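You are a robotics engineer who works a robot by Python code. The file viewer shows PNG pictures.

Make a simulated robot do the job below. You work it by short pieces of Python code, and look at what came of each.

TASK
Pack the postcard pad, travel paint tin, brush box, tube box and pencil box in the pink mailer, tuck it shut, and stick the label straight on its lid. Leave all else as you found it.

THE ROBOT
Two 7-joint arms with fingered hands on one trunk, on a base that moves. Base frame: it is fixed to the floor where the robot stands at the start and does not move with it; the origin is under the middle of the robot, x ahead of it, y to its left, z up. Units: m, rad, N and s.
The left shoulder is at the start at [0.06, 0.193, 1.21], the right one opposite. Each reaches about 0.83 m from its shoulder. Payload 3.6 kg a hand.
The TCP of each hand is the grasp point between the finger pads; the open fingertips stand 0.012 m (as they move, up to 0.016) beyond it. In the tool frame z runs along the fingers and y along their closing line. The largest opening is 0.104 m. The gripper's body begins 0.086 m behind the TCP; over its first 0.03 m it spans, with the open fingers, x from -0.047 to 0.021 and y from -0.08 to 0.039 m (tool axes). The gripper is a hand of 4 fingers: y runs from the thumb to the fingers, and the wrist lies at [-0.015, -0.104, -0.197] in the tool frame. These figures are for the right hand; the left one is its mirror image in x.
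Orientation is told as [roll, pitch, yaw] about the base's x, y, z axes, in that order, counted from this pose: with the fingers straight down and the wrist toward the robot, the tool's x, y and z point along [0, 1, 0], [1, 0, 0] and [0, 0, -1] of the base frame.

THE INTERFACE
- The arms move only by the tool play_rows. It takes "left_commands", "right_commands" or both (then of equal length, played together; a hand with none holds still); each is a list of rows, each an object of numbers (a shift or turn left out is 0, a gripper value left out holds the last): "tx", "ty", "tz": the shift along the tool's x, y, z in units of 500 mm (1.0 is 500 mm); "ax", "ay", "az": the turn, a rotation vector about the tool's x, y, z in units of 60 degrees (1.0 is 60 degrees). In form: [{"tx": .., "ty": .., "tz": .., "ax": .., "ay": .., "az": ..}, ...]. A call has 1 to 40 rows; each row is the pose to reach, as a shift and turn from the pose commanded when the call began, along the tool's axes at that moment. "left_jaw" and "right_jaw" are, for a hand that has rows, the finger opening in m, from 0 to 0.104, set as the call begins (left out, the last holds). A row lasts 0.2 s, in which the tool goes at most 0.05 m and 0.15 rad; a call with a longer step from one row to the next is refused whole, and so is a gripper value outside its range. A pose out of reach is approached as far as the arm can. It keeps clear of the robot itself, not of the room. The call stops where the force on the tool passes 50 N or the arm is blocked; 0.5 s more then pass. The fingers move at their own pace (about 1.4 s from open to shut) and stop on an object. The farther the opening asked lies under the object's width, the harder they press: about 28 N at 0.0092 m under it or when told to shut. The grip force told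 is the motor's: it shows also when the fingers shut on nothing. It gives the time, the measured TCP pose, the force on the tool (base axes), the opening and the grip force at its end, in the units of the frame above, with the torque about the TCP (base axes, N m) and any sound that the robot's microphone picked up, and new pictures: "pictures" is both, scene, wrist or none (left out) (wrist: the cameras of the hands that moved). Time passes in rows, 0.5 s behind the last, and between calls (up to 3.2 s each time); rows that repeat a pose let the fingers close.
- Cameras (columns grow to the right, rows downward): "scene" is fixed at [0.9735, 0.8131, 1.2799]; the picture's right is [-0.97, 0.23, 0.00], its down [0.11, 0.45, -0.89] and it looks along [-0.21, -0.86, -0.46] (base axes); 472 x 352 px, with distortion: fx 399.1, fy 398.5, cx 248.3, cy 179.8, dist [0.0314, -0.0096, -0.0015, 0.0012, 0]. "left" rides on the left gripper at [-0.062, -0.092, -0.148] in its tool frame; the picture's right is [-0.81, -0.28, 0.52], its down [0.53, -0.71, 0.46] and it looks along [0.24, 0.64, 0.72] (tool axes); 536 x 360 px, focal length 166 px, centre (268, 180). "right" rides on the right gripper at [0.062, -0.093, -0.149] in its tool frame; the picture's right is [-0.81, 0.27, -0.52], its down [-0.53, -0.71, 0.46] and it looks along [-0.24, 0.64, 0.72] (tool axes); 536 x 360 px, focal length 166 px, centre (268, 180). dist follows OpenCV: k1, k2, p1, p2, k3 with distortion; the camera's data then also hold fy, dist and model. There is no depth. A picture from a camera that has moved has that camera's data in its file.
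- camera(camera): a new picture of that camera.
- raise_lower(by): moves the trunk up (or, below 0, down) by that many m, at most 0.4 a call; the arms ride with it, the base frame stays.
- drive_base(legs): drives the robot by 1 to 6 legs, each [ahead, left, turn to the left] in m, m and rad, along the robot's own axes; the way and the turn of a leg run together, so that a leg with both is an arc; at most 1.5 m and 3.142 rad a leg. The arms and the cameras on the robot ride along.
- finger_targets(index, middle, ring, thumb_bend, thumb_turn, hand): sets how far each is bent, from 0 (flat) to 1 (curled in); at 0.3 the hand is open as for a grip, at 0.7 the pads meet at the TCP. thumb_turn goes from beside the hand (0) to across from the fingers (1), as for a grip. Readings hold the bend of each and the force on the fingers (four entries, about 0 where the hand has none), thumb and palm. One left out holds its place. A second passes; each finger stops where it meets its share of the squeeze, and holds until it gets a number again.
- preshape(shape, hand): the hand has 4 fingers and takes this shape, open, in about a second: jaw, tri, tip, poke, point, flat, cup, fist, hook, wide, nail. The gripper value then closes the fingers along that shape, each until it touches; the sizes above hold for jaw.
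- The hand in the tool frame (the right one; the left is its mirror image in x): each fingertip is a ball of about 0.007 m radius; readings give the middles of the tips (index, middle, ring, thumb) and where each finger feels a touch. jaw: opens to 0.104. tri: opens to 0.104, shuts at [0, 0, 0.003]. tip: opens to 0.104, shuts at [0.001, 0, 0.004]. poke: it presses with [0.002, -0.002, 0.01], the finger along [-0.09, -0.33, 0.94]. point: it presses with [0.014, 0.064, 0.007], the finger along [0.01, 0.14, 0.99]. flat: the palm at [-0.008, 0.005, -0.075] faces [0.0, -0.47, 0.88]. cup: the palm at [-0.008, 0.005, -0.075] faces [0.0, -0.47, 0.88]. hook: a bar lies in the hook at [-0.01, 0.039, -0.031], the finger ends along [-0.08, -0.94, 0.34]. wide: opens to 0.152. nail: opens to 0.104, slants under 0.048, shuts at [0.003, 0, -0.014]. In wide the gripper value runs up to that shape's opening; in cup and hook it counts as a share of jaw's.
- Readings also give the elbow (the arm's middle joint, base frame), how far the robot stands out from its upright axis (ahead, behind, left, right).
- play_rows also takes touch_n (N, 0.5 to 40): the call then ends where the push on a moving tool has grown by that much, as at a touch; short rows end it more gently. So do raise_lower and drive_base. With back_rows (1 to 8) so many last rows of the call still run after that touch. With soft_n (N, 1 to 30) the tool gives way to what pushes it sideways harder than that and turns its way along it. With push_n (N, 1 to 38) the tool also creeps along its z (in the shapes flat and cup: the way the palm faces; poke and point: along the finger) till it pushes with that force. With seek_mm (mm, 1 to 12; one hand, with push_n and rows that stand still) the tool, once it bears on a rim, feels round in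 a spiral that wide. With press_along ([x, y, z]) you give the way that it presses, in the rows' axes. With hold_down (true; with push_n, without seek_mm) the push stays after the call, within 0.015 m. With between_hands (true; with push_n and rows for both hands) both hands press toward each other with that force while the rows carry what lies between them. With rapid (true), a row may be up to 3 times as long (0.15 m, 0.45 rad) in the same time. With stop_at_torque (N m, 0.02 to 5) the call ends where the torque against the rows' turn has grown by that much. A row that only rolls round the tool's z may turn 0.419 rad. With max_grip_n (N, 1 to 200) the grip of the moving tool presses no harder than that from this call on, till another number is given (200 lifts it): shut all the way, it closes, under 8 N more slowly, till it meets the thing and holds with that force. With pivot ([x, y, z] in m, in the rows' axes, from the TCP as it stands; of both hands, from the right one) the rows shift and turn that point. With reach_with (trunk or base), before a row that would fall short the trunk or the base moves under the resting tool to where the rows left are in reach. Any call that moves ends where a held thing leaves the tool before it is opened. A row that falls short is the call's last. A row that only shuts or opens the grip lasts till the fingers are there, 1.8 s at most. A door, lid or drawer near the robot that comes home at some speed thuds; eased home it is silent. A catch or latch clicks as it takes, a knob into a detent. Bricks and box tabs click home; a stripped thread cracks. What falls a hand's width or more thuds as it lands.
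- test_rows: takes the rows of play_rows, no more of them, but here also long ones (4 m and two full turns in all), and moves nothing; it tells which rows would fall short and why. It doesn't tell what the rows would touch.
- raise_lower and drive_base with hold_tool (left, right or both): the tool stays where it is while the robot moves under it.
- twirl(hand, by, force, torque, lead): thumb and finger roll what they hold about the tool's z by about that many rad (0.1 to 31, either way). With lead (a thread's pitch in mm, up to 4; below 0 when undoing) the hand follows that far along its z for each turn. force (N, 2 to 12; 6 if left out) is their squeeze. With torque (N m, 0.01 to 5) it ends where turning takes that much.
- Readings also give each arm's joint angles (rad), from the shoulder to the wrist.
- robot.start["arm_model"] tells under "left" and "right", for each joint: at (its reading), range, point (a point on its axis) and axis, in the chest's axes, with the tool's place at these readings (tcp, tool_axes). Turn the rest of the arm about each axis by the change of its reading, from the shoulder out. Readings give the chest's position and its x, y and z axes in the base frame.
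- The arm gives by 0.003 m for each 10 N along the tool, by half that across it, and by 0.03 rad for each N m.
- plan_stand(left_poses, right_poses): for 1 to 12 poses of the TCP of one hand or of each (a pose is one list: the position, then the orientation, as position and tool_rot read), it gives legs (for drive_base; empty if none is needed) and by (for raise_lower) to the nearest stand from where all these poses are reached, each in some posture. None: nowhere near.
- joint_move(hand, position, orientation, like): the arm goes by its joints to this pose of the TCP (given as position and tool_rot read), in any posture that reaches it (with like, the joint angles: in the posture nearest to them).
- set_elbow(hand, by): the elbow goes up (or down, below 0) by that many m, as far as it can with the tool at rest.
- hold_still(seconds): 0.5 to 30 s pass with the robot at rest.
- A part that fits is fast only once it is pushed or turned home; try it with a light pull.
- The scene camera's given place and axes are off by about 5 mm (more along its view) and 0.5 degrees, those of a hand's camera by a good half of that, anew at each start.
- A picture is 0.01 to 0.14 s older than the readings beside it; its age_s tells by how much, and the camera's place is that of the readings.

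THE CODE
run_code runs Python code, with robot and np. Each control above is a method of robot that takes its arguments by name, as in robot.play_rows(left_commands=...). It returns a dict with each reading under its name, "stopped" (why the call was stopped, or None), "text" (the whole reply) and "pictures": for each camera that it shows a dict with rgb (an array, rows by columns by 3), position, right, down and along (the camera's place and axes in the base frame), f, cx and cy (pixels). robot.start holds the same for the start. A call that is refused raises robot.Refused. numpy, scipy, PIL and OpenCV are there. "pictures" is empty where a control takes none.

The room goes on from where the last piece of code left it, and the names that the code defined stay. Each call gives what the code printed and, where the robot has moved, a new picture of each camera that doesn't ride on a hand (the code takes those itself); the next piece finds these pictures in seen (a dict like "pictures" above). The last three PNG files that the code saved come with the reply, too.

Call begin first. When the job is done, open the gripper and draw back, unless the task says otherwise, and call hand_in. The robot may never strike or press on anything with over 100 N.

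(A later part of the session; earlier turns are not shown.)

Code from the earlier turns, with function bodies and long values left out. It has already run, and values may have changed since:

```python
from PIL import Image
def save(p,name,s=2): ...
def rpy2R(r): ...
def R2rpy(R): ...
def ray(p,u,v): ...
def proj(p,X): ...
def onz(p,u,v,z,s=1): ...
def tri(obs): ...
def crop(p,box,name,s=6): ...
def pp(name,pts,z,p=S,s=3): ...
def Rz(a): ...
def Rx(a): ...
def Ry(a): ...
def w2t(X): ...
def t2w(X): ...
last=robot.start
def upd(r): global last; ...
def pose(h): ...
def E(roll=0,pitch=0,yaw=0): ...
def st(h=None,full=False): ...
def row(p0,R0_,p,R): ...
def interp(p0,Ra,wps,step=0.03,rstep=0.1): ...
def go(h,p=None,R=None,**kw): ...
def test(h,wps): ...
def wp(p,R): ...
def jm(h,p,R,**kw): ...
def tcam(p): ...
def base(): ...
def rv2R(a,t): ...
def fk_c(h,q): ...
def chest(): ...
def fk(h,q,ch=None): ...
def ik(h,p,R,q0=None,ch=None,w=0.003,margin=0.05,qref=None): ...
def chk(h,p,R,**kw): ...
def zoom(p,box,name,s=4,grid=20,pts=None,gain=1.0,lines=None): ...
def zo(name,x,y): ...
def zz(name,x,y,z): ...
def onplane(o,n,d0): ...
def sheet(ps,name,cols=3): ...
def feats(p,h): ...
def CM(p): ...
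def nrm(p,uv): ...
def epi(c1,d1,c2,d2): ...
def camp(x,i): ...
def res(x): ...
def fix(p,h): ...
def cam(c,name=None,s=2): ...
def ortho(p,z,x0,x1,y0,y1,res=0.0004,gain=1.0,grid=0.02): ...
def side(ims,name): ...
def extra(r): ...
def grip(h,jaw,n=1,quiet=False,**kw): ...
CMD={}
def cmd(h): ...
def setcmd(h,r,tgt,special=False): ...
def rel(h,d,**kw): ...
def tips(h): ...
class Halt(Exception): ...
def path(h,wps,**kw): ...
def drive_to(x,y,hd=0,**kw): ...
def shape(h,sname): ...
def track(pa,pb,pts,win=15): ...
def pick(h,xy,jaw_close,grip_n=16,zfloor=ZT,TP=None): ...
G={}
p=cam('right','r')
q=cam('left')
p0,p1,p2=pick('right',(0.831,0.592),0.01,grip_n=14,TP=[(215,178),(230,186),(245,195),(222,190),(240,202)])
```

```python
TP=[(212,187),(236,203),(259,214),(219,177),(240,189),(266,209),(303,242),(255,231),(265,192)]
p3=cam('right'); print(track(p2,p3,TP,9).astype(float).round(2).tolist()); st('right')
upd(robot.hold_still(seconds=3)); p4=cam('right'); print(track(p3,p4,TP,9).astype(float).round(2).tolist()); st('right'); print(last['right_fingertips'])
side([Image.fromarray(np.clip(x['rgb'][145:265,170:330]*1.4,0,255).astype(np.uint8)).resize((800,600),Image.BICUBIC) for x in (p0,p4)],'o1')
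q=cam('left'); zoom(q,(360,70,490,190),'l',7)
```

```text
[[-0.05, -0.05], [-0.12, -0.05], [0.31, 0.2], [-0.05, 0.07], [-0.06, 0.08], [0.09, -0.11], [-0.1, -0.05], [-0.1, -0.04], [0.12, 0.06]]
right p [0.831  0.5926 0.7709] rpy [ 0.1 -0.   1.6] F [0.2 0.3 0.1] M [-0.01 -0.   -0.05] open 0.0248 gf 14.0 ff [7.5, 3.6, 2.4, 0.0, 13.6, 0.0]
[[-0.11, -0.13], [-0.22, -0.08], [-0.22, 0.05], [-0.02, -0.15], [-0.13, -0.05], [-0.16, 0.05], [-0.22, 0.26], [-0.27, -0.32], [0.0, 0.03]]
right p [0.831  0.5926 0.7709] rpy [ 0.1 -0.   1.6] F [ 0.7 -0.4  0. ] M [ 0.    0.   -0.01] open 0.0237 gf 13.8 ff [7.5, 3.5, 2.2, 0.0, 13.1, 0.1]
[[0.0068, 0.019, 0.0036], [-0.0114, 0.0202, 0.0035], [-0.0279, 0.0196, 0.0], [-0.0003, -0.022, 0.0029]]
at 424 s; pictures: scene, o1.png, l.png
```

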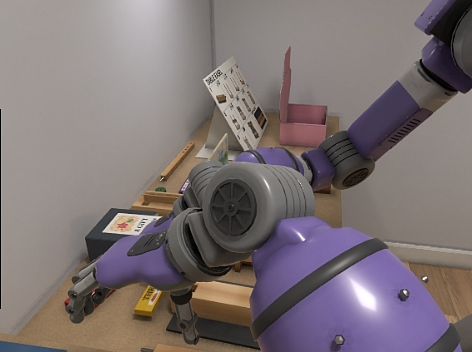

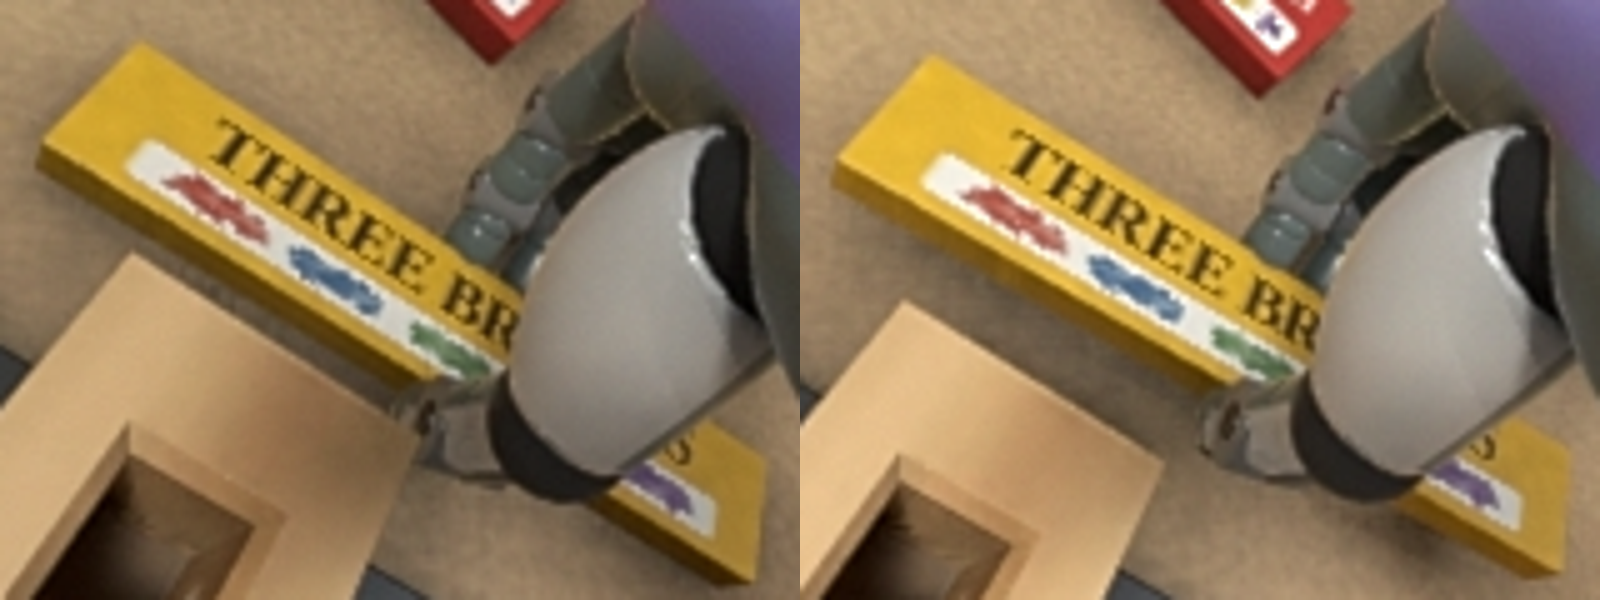

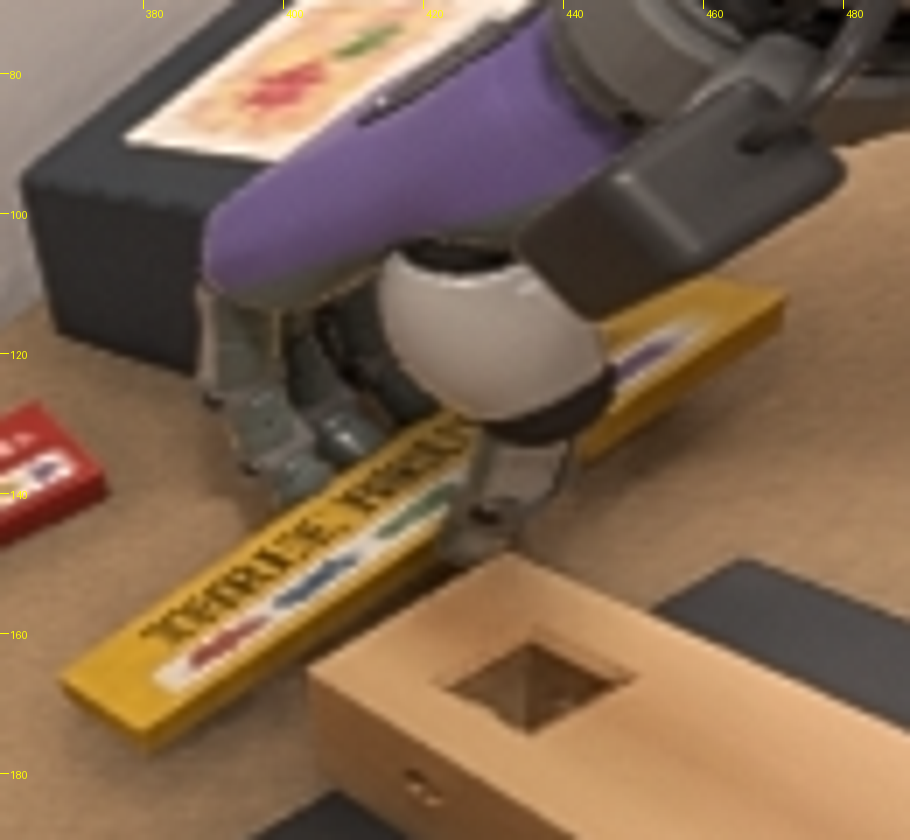

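```python
def held(h,w):
    assert last[h+'_finger_force']>5 and last[h+'_opening']>w-0.012,'not held'
path('right',[([0.831,0.592,0.845],None),([0.74,0.53,0.845],E(0,0,0))],step=0.015,rstep=0.04,quiet=True); held('right',0.031)
drive_to(0.11,0.03,0); held('right',0.031)
p5=cam('right'); print(track(p4,p5,TP[:6],7).astype(float).round(2).tolist())
path('right',[([0.59,-0.09,0.85],E(0,0,0)),([0.59,-0.325,0.85],None),([0.578,-0.327,0.84],None)],step=0.02,rstep=0.04,quiet=True); print(last['stands out'])
p=cam('right','r'); side([ortho(p,0.763,0.50,0.74,-0.48,-0.16,gain=1.4),ortho(p,0.838,0.50,0.74,-0.48,-0.16,gain=1.4)],'o1'); st('right')
```

```text
left p [0.5808 0.2618 0.9518] rpy [ -0.3 -10.2  -5.4] F [-0.4  0.1  0. ] M [-0.   -0.02  0.  ] open 0.1025 gf 0.0 ff [0.0, 0.0, 0.0, 0.0, 0.1, 0.0]
   q [0.576, 0.833, -0.161, 2.323, 0.557, -1.372, 0.564] elbow [0.236 0.446 1.002] tips [[-0.0065, 0.0569, 0.0032], [0.011, 0.0582, 0.0045], [0.0266, 0.059, 0.0004], [0.0004, -0.0598, 0.0021]] bend [0.31, 0.3, 0.3, 0.3, 0.97]
right p [ 0.5923 -0.0637  0.8467] rpy [-0.1 -0.2 -0.1] F [ 0.7 -0.7 -0.7] M [ 0.01  0.   -0.03] open 0.0253 gf 13.9 ff [7.6, 3.9, 1.2, 0.0, 12.7, 0.1]
   q [0.805, 0.431, -0.695, 2.035, 0.14, -1.55, 0.785] elbow [ 0.302 -0.282  0.946] tips [[0.0068, 0.0193, 0.0041], [-0.0112, 0.0198, 0.0041], [-0.0272, 0.0194, 0.0002], [-0.0003, -0.022, 0.0029]] bend [0.61, 0.6, 0.61, 0.6, 1.0]
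base [0.1126 0.0274] -0.19448097013848129 trunk [-0.44, 0.096] chest [0.1552 0.0264 1.2178] out [0.541, 0.26, 0.499, 0.379]
[[-27.74, -18.21], [0.69, 0.0], [0.16, 0.02], [0.38, -0.36], [0.32, 0.36], [0.18, 0.2]]
[0.541, 0.26, 0.498, 0.538]
right p [ 0.5794 -0.3288  0.8378] rpy [-0.1 -0.2 -0.1] F [-0.   0.1 -0.2] M [ 0.   -0.01  0.01] open 0.0253 gf 13.8 ff [7.7, 3.7, 1.3, 0.0, 12.8, 0.1]
at 437 s; pictures: scene, r.png, o1.png
```

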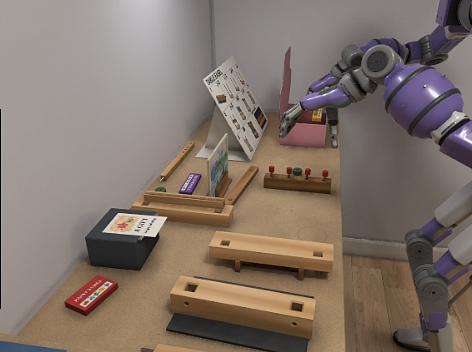

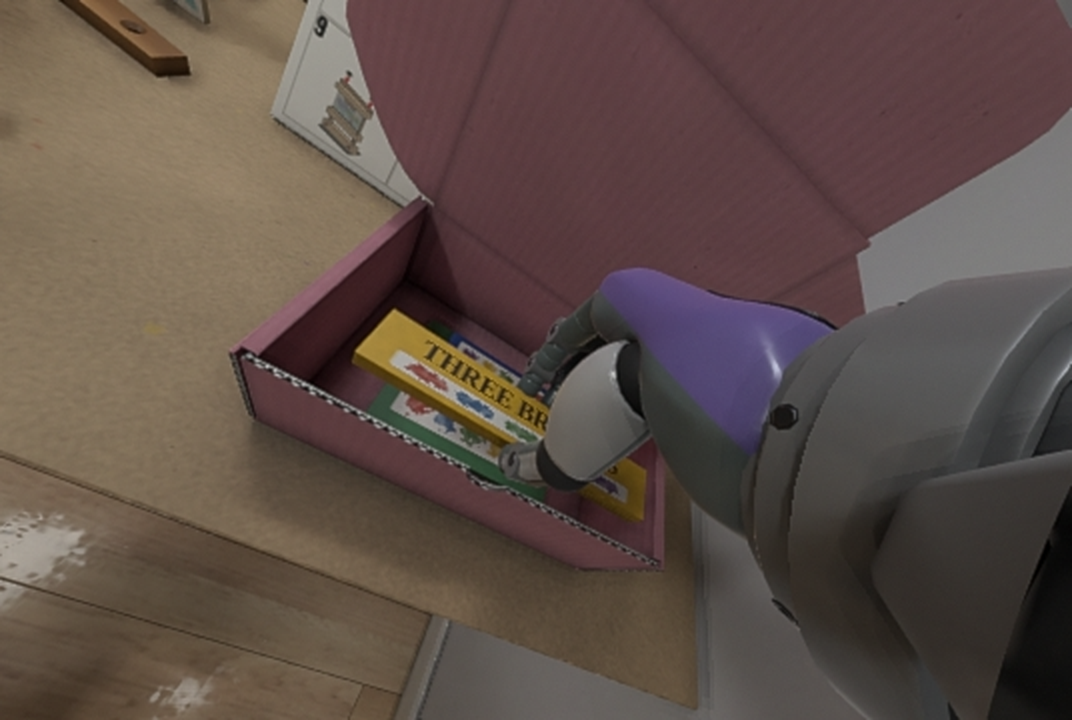

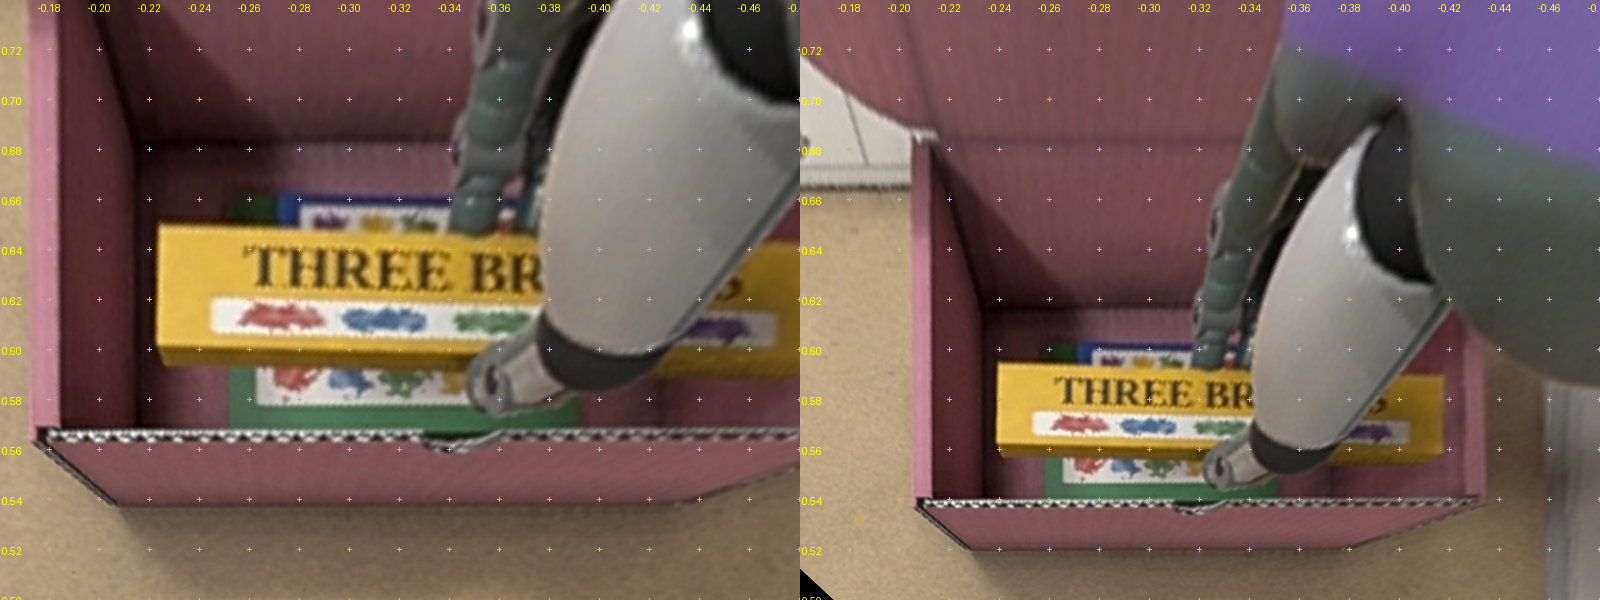

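```python
go('right',[0.635,-0.325,0.835],E(0,0,1.2),step=0.012,quiet=True)
r=go('right',[0.635,-0.325,0.788],step=0.008,touch_n=3)
if not r['stopped']:
    go('right',[0.635,-0.325,0.768],step=0.002,touch_n=2); print(tips('right'))
    grip('right',0.046,n=3)
    go('right',[0.633,-0.325,0.86],step=0.01,touch_n=3)
p=cam('right','r'); side([ortho(p,0.775,0.50,0.74,-0.48,-0.16,gain=1.4)],'o1')
```

```text
right p [ 0.6335 -0.325   0.7879] rpy [0.1 0.1 1.5] F [-0.1 -0.5 -0.7] M [0.01 0.   0.  ] open 0.0253 gf 14.0 ff [7.5, 4.0, 2.0, 0.0, 13.5, 0.1]
  >> stopped in row 8 (right hand): the force on the tool changed by as much as was asked; the commanded pose now lies on the row's line, as far along as the tool got
right p [ 0.6337 -0.3267  0.7777] rpy [0.1 0.1 1.5] F [-1.1 -0.4 -0.6] M [-0.02  0.01  0.  ] open 0.0253 gf 14.2 ff [7.4, 3.8, 2.2, 0.0, 13.5, 0.1]
STOPPED stopped in row 8 (right hand): the force on the tool changed by as much as was asked; the commanded pose now lies on the row's line, as far along as the tool got
[[ 0.6527 -0.3183  0.7733]
 [ 0.6532 -0.3371  0.7738]
 [ 0.6539 -0.3541  0.7773]
 [ 0.6118 -0.3276  0.7748]]
right p [ 0.6337 -0.3252  0.7774] rpy [0.1 0.1 1.5] F [ 0.7  0.2 -0.2] M [ 0.02  0.01 -0.03] open 0.0453 gf 0.1 ff [0.0, 0.0, 0.1, 0.1, 0.0, 0.0]
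   tips [[0.0067, 0.0302, 0.0043], [-0.011, 0.0303, 0.0047], [-0.028, 0.0316, 0.0003], [-0.0001, -0.0309, 0.0022]]
right p [ 0.635  -0.3268  0.8611] rpy [0.1 0.1 1.4] F [-0.5 -0.6  0.1] M [ 0.   -0.01 -0.02] open 0.0445 gf 0.0 ff [0.1, 0.0, 0.1, 0.0, 0.1, 0.1]
at 448 s; pictures: scene, r.png, o1.png
```

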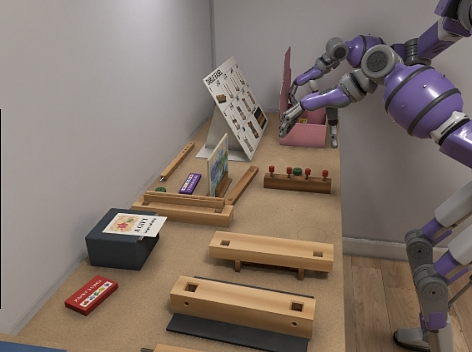

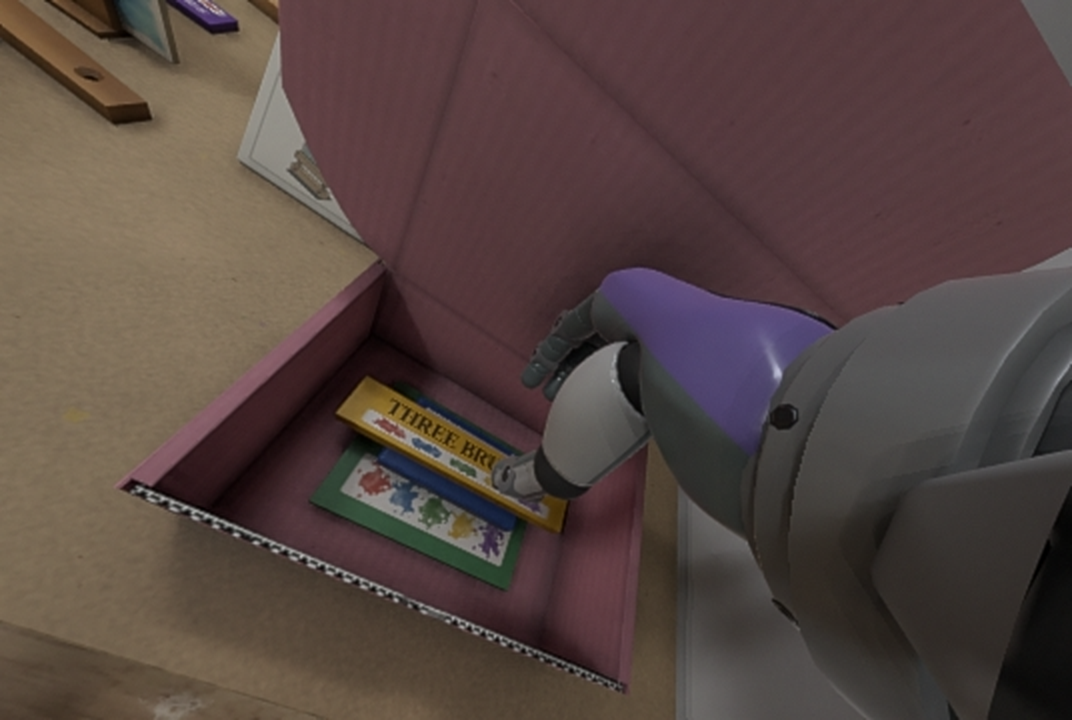

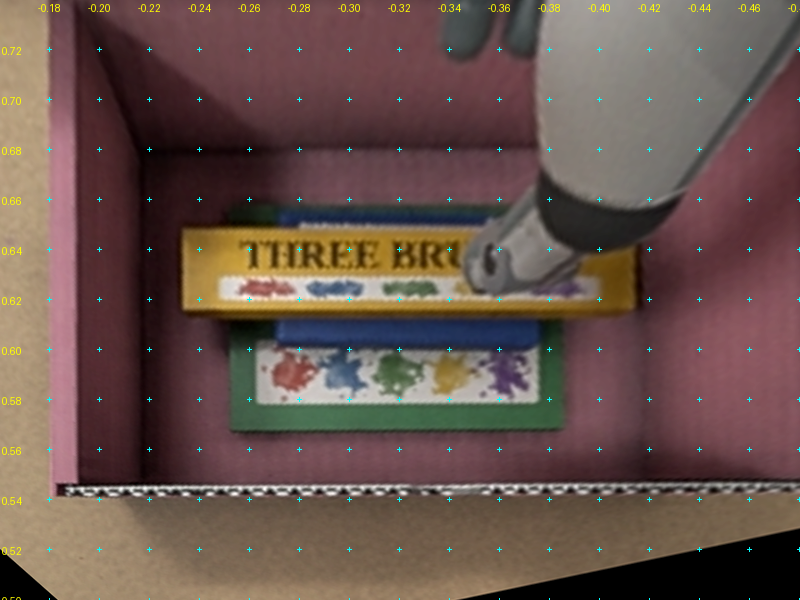

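```python
path('right',[([0.61,-0.32,0.89],E(0,0,0)),([0.58,-0.12,0.90],None)],quiet=True,jaw=0.072)
go('left',[0.54,0.28,1.02],E(0,-22,-5),quiet=True)
c,C=chest(); b=base()[0]
chk('right',[0.9507,0.6434,0.752],E(0,0,-14.5),ch=(c+np.r_[np.array([0.30,0.72])-b,0],C))
drive_to(0.2,0.72,0); drive_to(0.30,0.72,0)
test('right',[([0.93,0.645,0.88],E(0,0,-14.5)),([0.9507,0.6434,0.752],None)])
p=cam('right','r'); q=cam('left','l')
```

```text
>> left hand out of reach, approached as far as the arm can: row 3 (row 3: joint 4 at its end (1 is at the shoulder); short by 0.026 m and 0.07 rad)
right [0.951 0.643 0.752] [  0.   0. -15.] q [ 1.19  0.07 -0.77  0.91  0.04 -1.06  0.94] err 0.000 0.000 elbow [0.592 0.524 0.997]
left p [0.6413 0.9664 0.9983] rpy [  0.  -18.3  -5.2] F [0.7 0.2 0.8] M [ 0.01 -0.03  0.01] open 0.1025 gf 0.0 ff [0.0, 0.0, 0.0, 0.0, 0.0, 0.1]
   q [0.386, 0.906, 0.072, 2.51, 0.574, -1.312, 0.611] elbow [0.286 1.159 1.018] tips [[-0.0065, 0.0569, 0.0032], [0.011, 0.0582, 0.0045], [0.0266, 0.059, 0.0004], [0.0004, -0.0598, 0.0021]] bend [0.31, 0.3, 0.3, 0.3, 0.97]
right p [0.6659 0.5719 0.899 ] rpy [ 0.   0.  -0.4] F [0.  0.  0.3] M [-0.03 -0.01  0.02] open 0.0747 gf 0.0 ff [0.0, 0.1, 0.0, 0.0, 0.0, 0.0]
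   q [0.845, 0.611, -0.593, 2.201, 0.346, -1.639, 0.791] elbow [0.39  0.36  0.977] tips [[0.006, 0.0428, 0.0039], [-0.0112, 0.0436, 0.0038], [-0.028, 0.0431, 0.0003], [-0.0001, -0.0437, 0.003]] bend [0.42, 0.43, 0.43, 0.41, 0.99]
base [0.1992 0.7185] -0.3663683086777284 trunk [-0.44, 0.096] chest [0.2426 0.7194 1.2179] out [0.539, 0.26, 0.519, 0.433]
  >> stops so far: 1 | stopped in leg 1: the robot was blocked (the scanner: something stands in the base's way); the commanded pose is now the measured one
left p [0.6864 0.9665 0.9995] rpy [  0.  -18.3  -5.2] F [-0.  -0.9  0. ] M [ 0.02  0.03 -0.01] open 0.1025 gf 0.0 ff [0.0, 0.0, 0.0, 0.0, 0.1, 0.0]
   q [0.386, 0.906, 0.072, 2.51, 0.574, -1.314, 0.611] elbow [0.328 1.157 1.018] tips [[-0.0065, 0.0569, 0.0032], [0.011, 0.0582, 0.0045], [0.0266, 0.059, 0.0004], [0.0004, -0.0598, 0.0021]] bend [0.31, 0.3, 0.3, 0.3, 0.97]
right p [0.7122 0.5712 0.9003] rpy [ 0.   0.  -0.4] F [ 0.   0.7 -0.4] M [ 0.04 -0.01  0.  ] open 0.0747 gf 0.0 ff [0.0, 0.0, 0.0, 0.0, 0.1, 0.0]
   q [0.845, 0.611, -0.593, 2.201, 0.347, -1.639, 0.791] elbow [0.433 0.363 0.978] tips [[0.006, 0.0428, 0.0039], [-0.0112, 0.0436, 0.0038], [-0.028, 0.0431, 0.0003], [-0.0001, -0.0437, 0.003]] bend [0.42, 0.43, 0.43, 0.41, 0.99]
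STOPPED stopped in leg 1: the robot was blocked (the scanner: something stands in the base's way); the commanded pose is now the measured one
base [0.2463 0.7237] -0.42366408819081075 trunk [-0.44, 0.096] chest [0.2869 0.7196 1.2184] out [0.539, 0.26, 0.518, 0.433]
Traceback (most recent call last):
  File "code68", line 6, in <module>
    drive_to(0.2,0.72,0); drive_to(0.30,0.72,0)
                          ~~~~~~~~^^^^^^^^^^^^^
  File "code24", line 12, in drive_to
    if r['stopped']: raise Halt(r['stopped'])
                     ^^^^^^^^^^^^^^^^^^^^^^^^
Halt: stopped in leg 1: the robot was blocked (the scanner: something stands in the base's way); the commanded pose is now the measured one
at 461 s; pictures: scene
```

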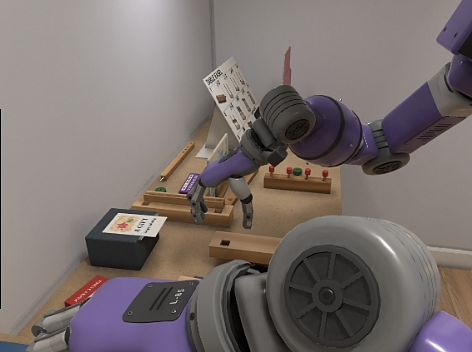

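```python
test('right',[([0.92,0.645,0.87],E(0,0,-14.5)),([0.9507,0.6434,0.81],None),([0.9507,0.6434,0.75],None)])
chk('right',[0.9507,0.6434,0.752],E(0,0,-14.5)); chk('right',[0.9507,0.6434,0.82],E(0,0,-14.5))
q=cam('left','l')
```

```text
right hand would fall short: row 5 (row 5: the arm is stretched; short by 0.029 m and 0.0 rad; the last pose is in reach with the trunk moved by -0.15 m; with reach_with the robot looks for a place from which the rows are in reach)
right fingertips at the last pose, as now bent (base frame): [[1.169, 0.17, 0.745], [1.158, 0.157, 0.745], [1.147, 0.144, 0.749], [1.097, 0.22, 0.746]]
right [0.951 0.643 0.752] [  0.   0. -15.] q [ 1.47 -0.14 -0.78  0.22  0.12 -0.68  0.87] err 0.008 0.028 elbow [0.579 0.589 1.073]
right [0.951 0.643 0.82 ] [  0.   0. -15.] q [ 1.43 -0.02 -0.74  0.63  0.14 -1.02  0.82] err 0.000 0.001 elbow [0.578 0.552 1.061]
at 461 s; pictures: scene, l.png
```

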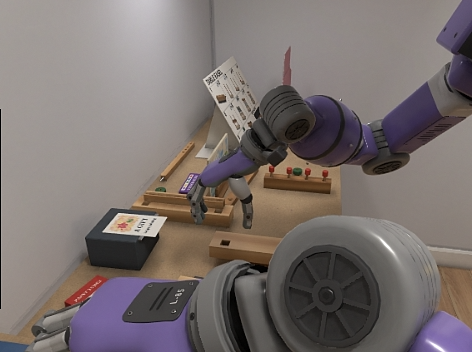

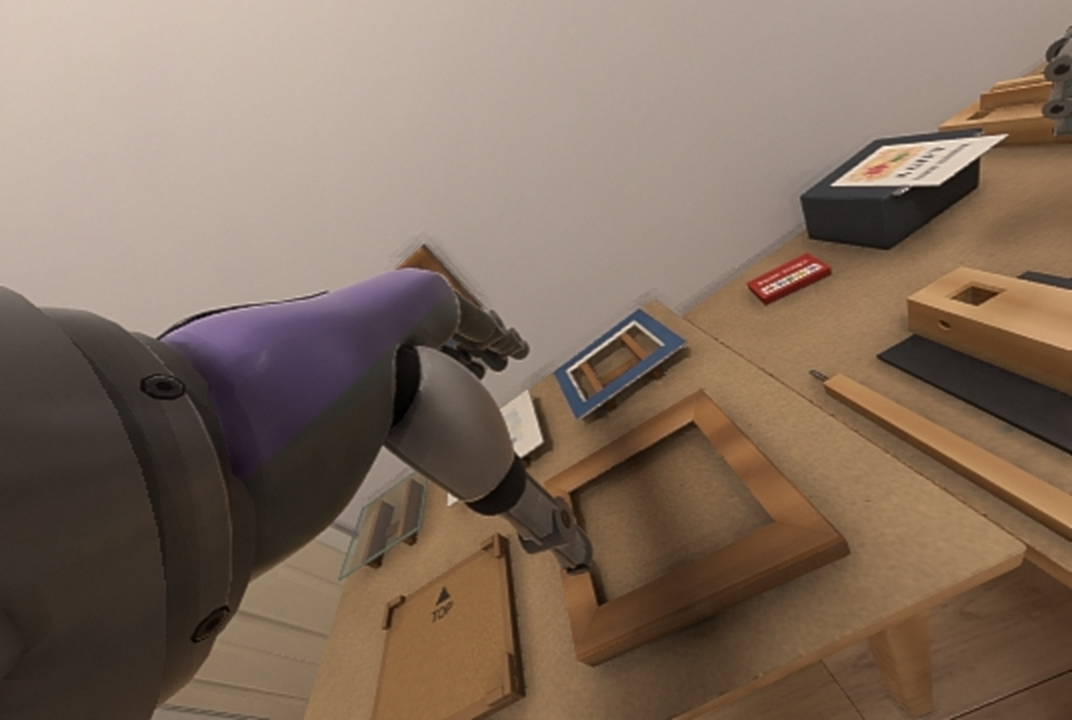

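```python
go('left',[0.78,0.95,0.98],E(0,-15,-8),quiet=True)
go('right',[0.82,0.60,0.90],E(0,0,-8),quiet=True)
r=upd(robot.raise_lower(by=-0.10,hold_tool='both')); extra(r); CMD.clear(); st(full=True); print(last['chest axes'])
test('right',[([0.93,0.645,0.87],E(0,0,-14.5)),([0.9507,0.6434,0.81],None),([0.9507,0.6434,0.745],None)])
chk('right',[0.9507,0.6434,0.752],E(0,0,-14.5))
p=cam('right','r');q=cam('left')
print('wall',onz(p,*proj(p,[1.03,0.7,0.74])[0],0.74))
side([ortho(p,0.74,0.86,1.10,0.52,0.78,gain=1.4),ortho(q,0.755,0.86,1.10,0.52,0.78)],'o1')
```

```text
>> stops so far: 1
  >> stops so far: 1
  >> stops so far: 1
left p [0.7788 0.9494 0.9797] rpy [  0.1 -15.2  -7.9] F [-1.  -0.5  0.3] M [-0.02 -0.03 -0.04] open 0.1025 gf 0.0 ff [0.1, 0.1, 0.1, 0.0, 0.0, 0.0]
   q [1.171, 0.812, -0.202, 2.239, 0.757, -1.587, 0.515] elbow [0.48  1.129 0.948] tips [[-0.0065, 0.0569, 0.0032], [0.011, 0.0582, 0.0045], [0.0266, 0.059, 0.0004], [0.0004, -0.0598, 0.0021]] bend [0.31, 0.3, 0.3, 0.3, 0.97]
right p [0.8195 0.6014 0.901 ] rpy [ 0.2  0.2 -8.2] F [-0.1  1.2 -0.4] M [ 0.02 -0.01 -0.01] open 0.0746 gf 0.1 ff [0.0, 0.0, 0.0, 0.1, 0.0, 0.1]
   q [1.368, 0.347, -0.579, 1.895, 0.33, -1.876, 0.757] elbow [0.553 0.433 0.922] tips [[0.006, 0.0428, 0.0039], [-0.0112, 0.0436, 0.0038], [-0.028, 0.0431, 0.0003], [-0.0001, -0.0437, 0.003]] bend [0.42, 0.43, 0.43, 0.41, 0.99]
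base [0.2463 0.7237] -0.42366408819081075 trunk [-0.34, 0.196] chest [0.3075 0.7188 1.1219] out [0.646, 0.275, 0.493, 0.354]
[[0.7691, -0.356, -0.5308], [0.4201, 0.9075, 0.0], [0.4817, -0.223, 0.8475]]
every row is in reach
right fingertips at the last pose, as now bent (base frame): [[1.17, 0.168, 0.74], [1.159, 0.155, 0.74], [1.148, 0.141, 0.744], [1.098, 0.218, 0.741]]
right [0.951 0.643 0.752] [  0.   0. -15.] q [ 1.49  0.06 -0.72  0.94  0.13 -1.22  0.83] err 0.000 0.000 elbow [0.587 0.526 0.941]
wall [1.03 0.7  0.74]
at 466 s; pictures: scene, r.png, o1.png
```

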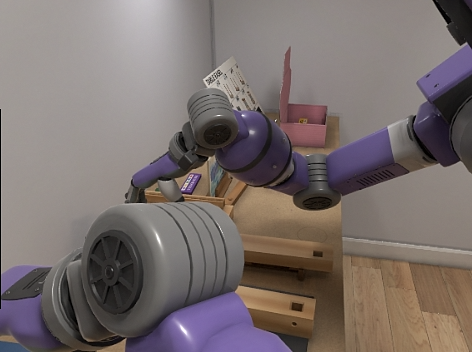

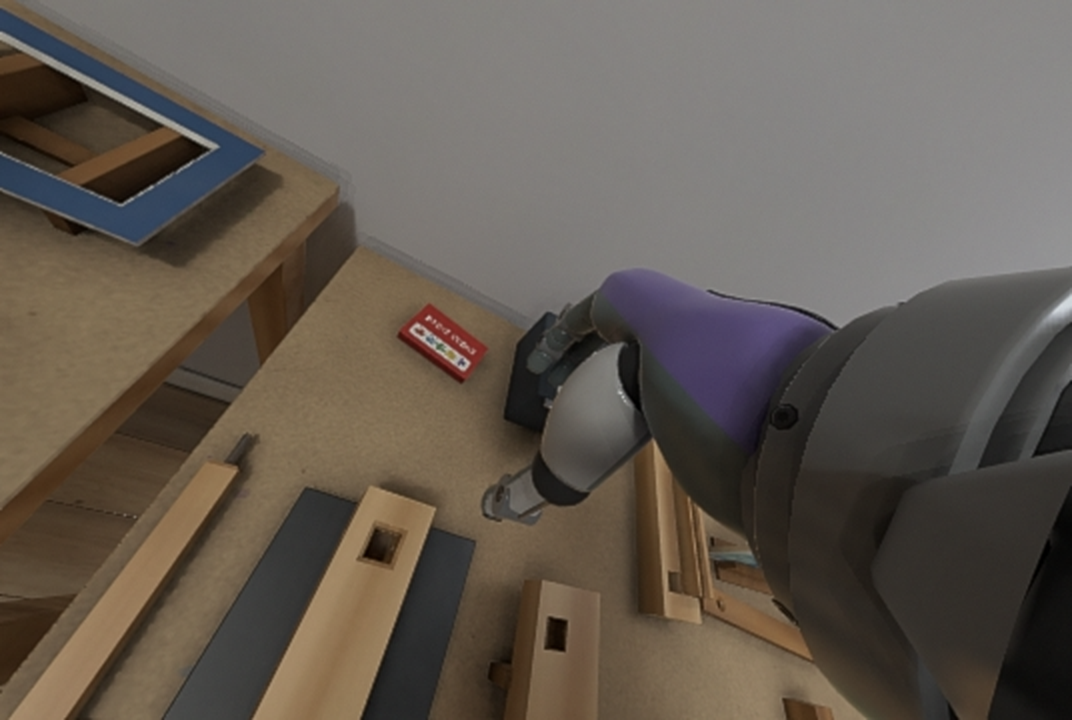

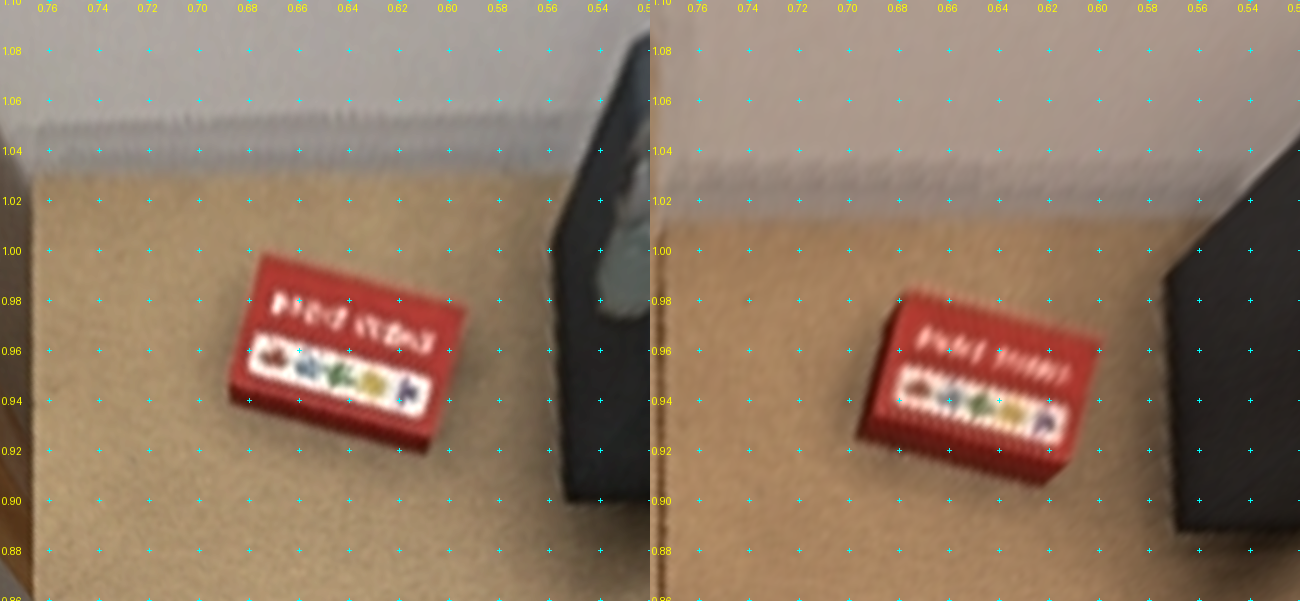

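```python
def extra(r):
    t=r['text'].split('\n')
    keys=('clock','left_','right_','trunk travel','robot x','stands out','chest ','left joints allow','right joints allow','stops so far')
    x=[l for l in t if l.strip() and not l.startswith(keys)]
    if x: print('  >>',' | '.join(x))
go('right',[0.93,0.645,0.87],E(0,0,-14.5),quiet=True,jaw=0.072)
go('right',[0.9507,0.6434,0.83],step=0.012,quiet=True,touch_n=4)
go('right',[0.9507,0.6434,0.78],step=0.012,touch_n=3); st('right',True)
p=cam('right','r');q=cam('left')
side([ortho(p,0.755,0.86,1.04,0.56,0.74,gain=1.4),ortho(q,0.755,0.86,1.04,0.56,0.74)],'o1')
```

```text
right p [0.9526 0.6455 0.7805] rpy [ -0.2  -0.2 -14.1] F [-0.4 -0.4  0.7] M [-0.03  0.01  0.02] open 0.0746 gf 0.1 ff [0.0, 0.0, 0.0, 0.0, 0.1, 0.1]
right p [0.9526 0.6455 0.7805] rpy [ -0.2  -0.2 -14.1] F [-0.4 -0.4  0.7] M [-0.03  0.01  0.02] open 0.0746 gf 0.1 ff [0.0, 0.0, 0.0, 0.0, 0.1, 0.1]
   q [1.524, 0.079, -0.74, 1.0, 0.169, -1.297, 0.824] elbow [0.593 0.518 0.949] tips [[0.006, 0.0428, 0.0039], [-0.0112, 0.0436, 0.0038], [-0.028, 0.0431, 0.0003], [-0.0001, -0.0437, 0.003]] bend [0.42, 0.43, 0.43, 0.41, 0.99]
base [0.2463 0.7237] -0.42366408819081075 trunk [-0.34, 0.196] chest [0.3086 0.7192 1.1197] out [0.776, 0.276, 0.493, 0.274]
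at 473 s; pictures: scene, r.png, o1.png
```

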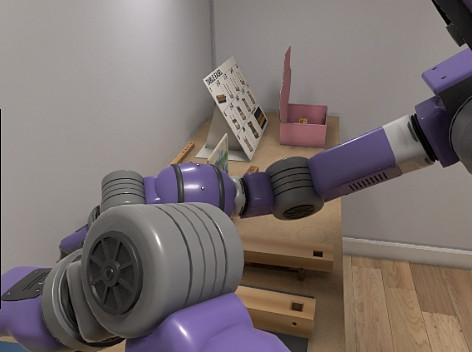

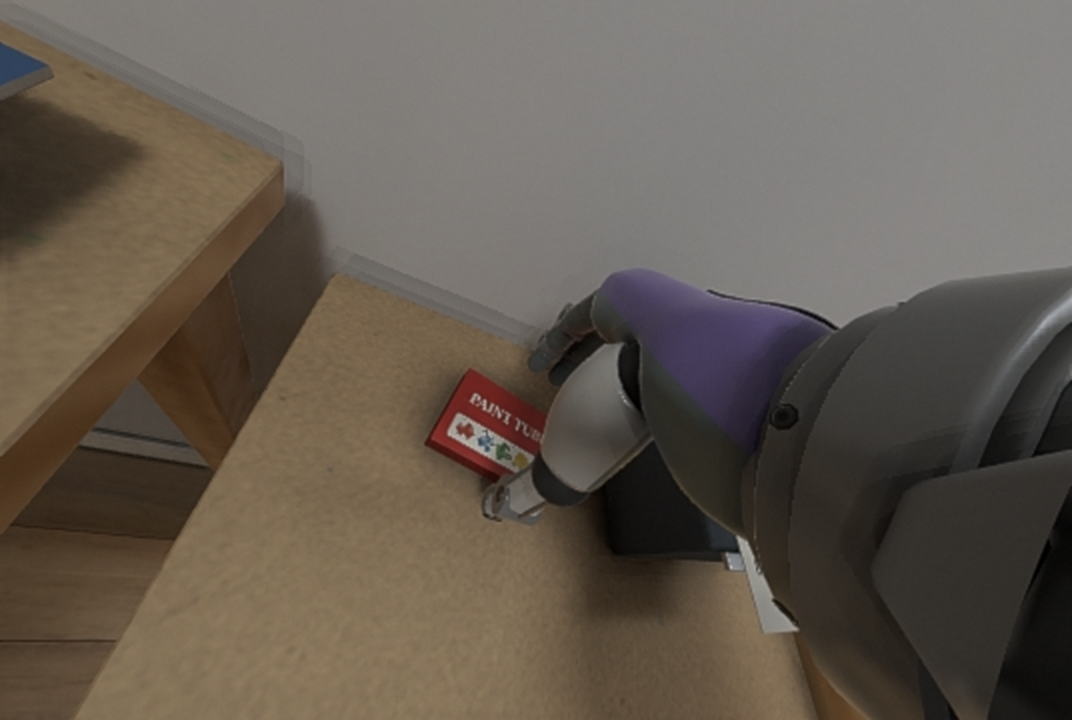

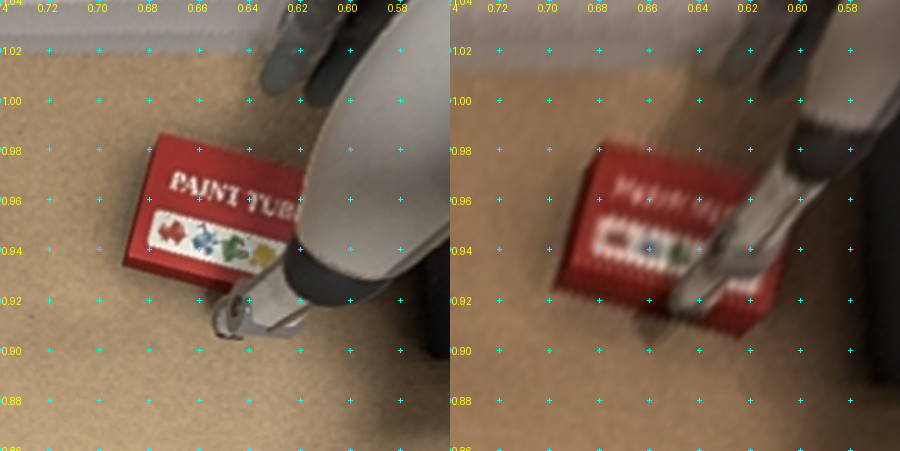

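```python
p0,p1,p2=pick('right',(0.9505,0.644),0.03,grip_n=15,TP=[(238,208),(249,214),(258,221),(250,192),(260,198)])
```

```text
>> stopped in row 9 (right hand): the force on the tool changed by as much as was asked; the commanded pose now lies on the row's line, as far along as the tool got
right p [0.95   0.6441 0.7529] rpy [ -0.2  -0.2 -14.1] F [0.7 1.  1.7] M [0.05 0.04 0.  ] open 0.0636 gf 8.1 ff [0.0, 0.1, 0.0, 0.1, 1.5, 0.1]
STOPPED stopped in row 9 (right hand): the force on the tool changed by as much as was asked; the commanded pose now lies on the row's line, as far along as the tool got
[0.7491 0.7486 0.7528 0.7497]
right p [0.9504 0.6438 0.7528] rpy [ -0.2  -0.3 -14.2] F [0.4 0.4 3. ] M [-0.01 -0.04 -0.02] open 0.0446 gf 14.8 ff [10.3, 3.8, 1.9, 0.1, 16.5, 0.0]
   tips [[0.0056, 0.0292, 0.0036], [-0.0111, 0.0303, 0.0038], [-0.0274, 0.0303, -0.0003], [0.0011, -0.0317, 0.0035]]
[0.7493 0.7492 0.7533 0.7491]
right p [0.9505 0.6437 0.7722] rpy [ -0.1  -0.2 -14.1] F [0.1 1.  0.2] M [ 0.01 -0.04 -0.01] open 0.0442 gf 15.0 ff [8.7, 3.6, 2.7, 0.0, 15.0, 0.0]
right p [0.9503 0.6437 0.7718] rpy [ -0.1  -0.2 -14.1] F [ 1.2 -0.5  0.4] M [-0.01 -0.03 -0.01] open 0.044 gf 15.3 ff [8.9, 4.0, 1.9, 0.1, 14.9, 0.1]
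[[0.21, 0.61], [0.17, 0.46], [0.21, 0.47], [-0.1, 0.47], [0.03, 0.41]]
[[-0.13, 0.27], [-0.1, 0.18], [-0.04, 0.13], [-0.19, 0.17], [-0.12, 0.18]]
at 482 s; pictures: scene, r.png
```

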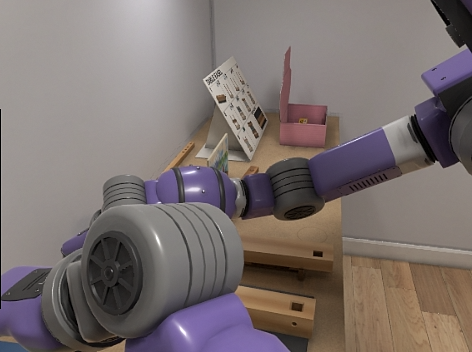

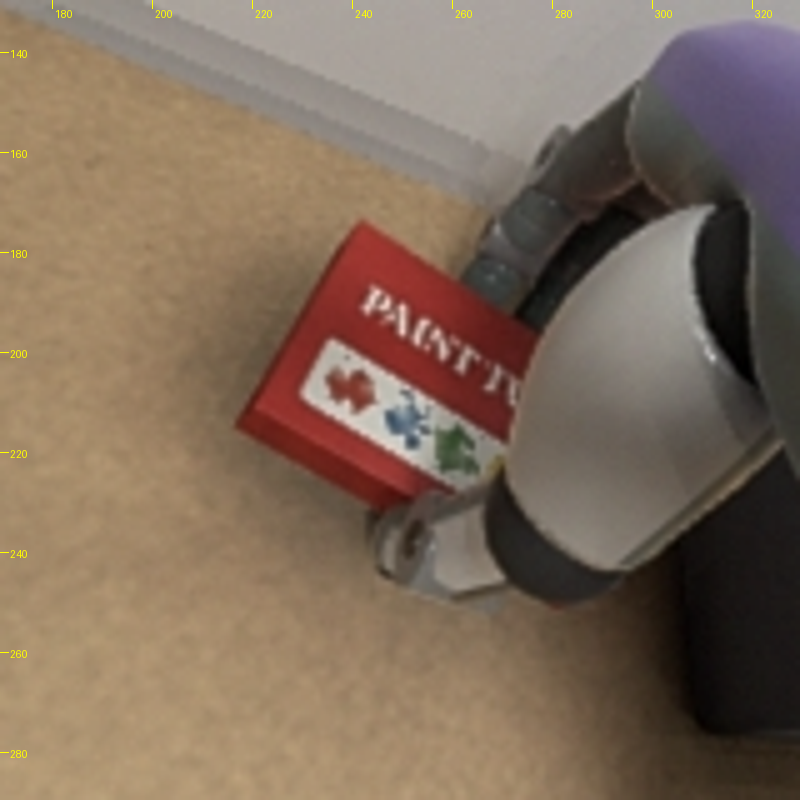

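```python
path('right',[([0.945,0.646,0.85],None),([0.80,0.63,0.85],E(0,0,-5))],step=0.018,rstep=0.04,quiet=True); held('right',0.05)
r=upd(robot.raise_lower(by=0.10,hold_tool='both')); extra(r); CMD.clear(); held('right',0.05)
go('right',[0.725,0.62,0.85],E(0,0,0),step=0.018,quiet=True)
go('left',[0.715,0.96,0.96],E(0,-10,-5),quiet=True)
drive_to(0.19,0.70,0); held('right',0.05)
drive_to(0.11,0.03,0); held('right',0.05)
path('right',[([0.60,-0.09,0.85],E(0,0,0)),([0.61,-0.325,0.85],None),([0.632,-0.325,0.84],None)],step=0.02,rstep=0.04,quiet=True); print(last['stands out'])
r=go('right',[0.632,-0.325,0.802],step=0.008,touch_n=3)
if not r['stopped']:
    go('right',[0.632,-0.325,0.782],step=0.002,touch_n=2); print(tips('right'))
p=cam('right','r'); side([ortho(p,0.792,0.50,0.74,-0.48,-0.16,gain=1.4)],'o1')
```

```text
left p [0.6571 0.9389 0.9612] rpy [ -0.  -10.   -4.5] F [-0.4 -0.6  0.8] M [0.02 0.01 0.04] open 0.1025 gf 0.0 ff [0.1, 0.1, 0.1, 0.0, 0.1, 0.0]
   q [0.597, 0.871, -0.168, 2.323, 0.581, -1.379, 0.592] elbow [0.311 1.125 1.013] tips [[-0.0065, 0.0569, 0.0032], [0.011, 0.0582, 0.0045], [0.0266, 0.059, 0.0004], [0.0004, -0.0598, 0.0021]] bend [0.31, 0.3, 0.3, 0.3, 0.97]
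right p [0.6701 0.5993 0.8509] rpy [-0.1 -0.2  0.1] F [ 0.6 -0.1 -0.7] M [-0.04  0.01  0.  ] open 0.0443 gf 14.7 ff [8.9, 3.7, 2.5, 0.1, 14.9, 0.1]
   q [0.902, 0.536, -0.815, 2.032, 0.223, -1.517, 0.906] elbow [0.395 0.362 0.972] tips [[0.0064, 0.0297, 0.0038], [-0.011, 0.029, 0.0047], [-0.0281, 0.0302, -0.0008], [0.0009, -0.0325, 0.0029]] bend [0.53, 0.53, 0.54, 0.53, 1.0]
base [0.1885 0.6965] -0.02259363159923416 trunk [-0.442, 0.094] chest [0.2312 0.6956 1.22  ] out [0.547, 0.26, 0.507, 0.408]
left p [0.5805 0.2793 0.9611] rpy [ -0.1 -10.   -4.2] F [-0.9 -0.5  0.4] M [0.01 0.   0.  ] open 0.1025 gf 0.0 ff [0.0, 0.0, 0.0, 0.0, 0.0, 0.1]
   q [0.597, 0.871, -0.168, 2.323, 0.581, -1.379, 0.592] elbow [0.235 0.462 1.016] tips [[-0.0065, 0.0569, 0.0032], [0.011, 0.0582, 0.0045], [0.0266, 0.059, 0.0004], [0.0004, -0.0598, 0.0021]] bend [0.31, 0.3, 0.3, 0.3, 0.97]
right p [ 0.5957 -0.0611  0.849 ] rpy [-0.1 -0.1  0.6] F [-0.5  1.  -1.1] M [0.03 0.01 0.01] open 0.0447 gf 14.9 ff [9.6, 3.2, 1.9, 0.0, 14.6, 0.1]
   q [0.901, 0.536, -0.815, 2.032, 0.223, -1.517, 0.906] elbow [ 0.322 -0.298  0.974] tips [[0.0064, 0.0297, 0.0038], [-0.011, 0.029, 0.0047], [-0.0267, 0.0294, -0.0002], [0.0009, -0.0325, 0.0029]] bend [0.53, 0.53, 0.54, 0.53, 1.0]
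base [0.1113 0.0353] 0.4357726045054248 trunk [-0.442, 0.094] chest [0.1553 0.0343 1.2193] out [0.547, 0.26, 0.506, 0.408]
[0.583, 0.26, 0.506, 0.533]
right p [ 0.6314 -0.3239  0.803 ] rpy [-0.1 -0.1  0.1] F [-0.   0.3 -0.3] M [ 0.03 -0.01  0.02] open 0.0447 gf 15.0 ff [9.6, 3.1, 1.9, 0.1, 14.5, 0.1]
  >> stopped in row 10 (right hand): the force on the tool changed by as much as was asked; the commanded pose now lies on the row's line, as far along as the tool got
right p [ 0.6314 -0.324   0.789 ] rpy [-0.1 -0.2  0.1] F [ 0.3 -0.1  0.4] M [ 0.01 -0.   -0.03] open 0.0446 gf 15.1 ff [9.6, 3.1, 2.0, 0.1, 14.6, 0.0]
STOPPED stopped in row 10 (right hand): the force on the tool changed by as much as was asked; the commanded pose now lies on the row's line, as far along as the tool got
[[ 0.6611 -0.3176  0.7853]
 [ 0.6605 -0.335   0.7844]
 [ 0.6609 -0.3507  0.7893]
 [ 0.5989 -0.3232  0.786 ]]
at 506 s; pictures: scene, r.png, o1.png
```

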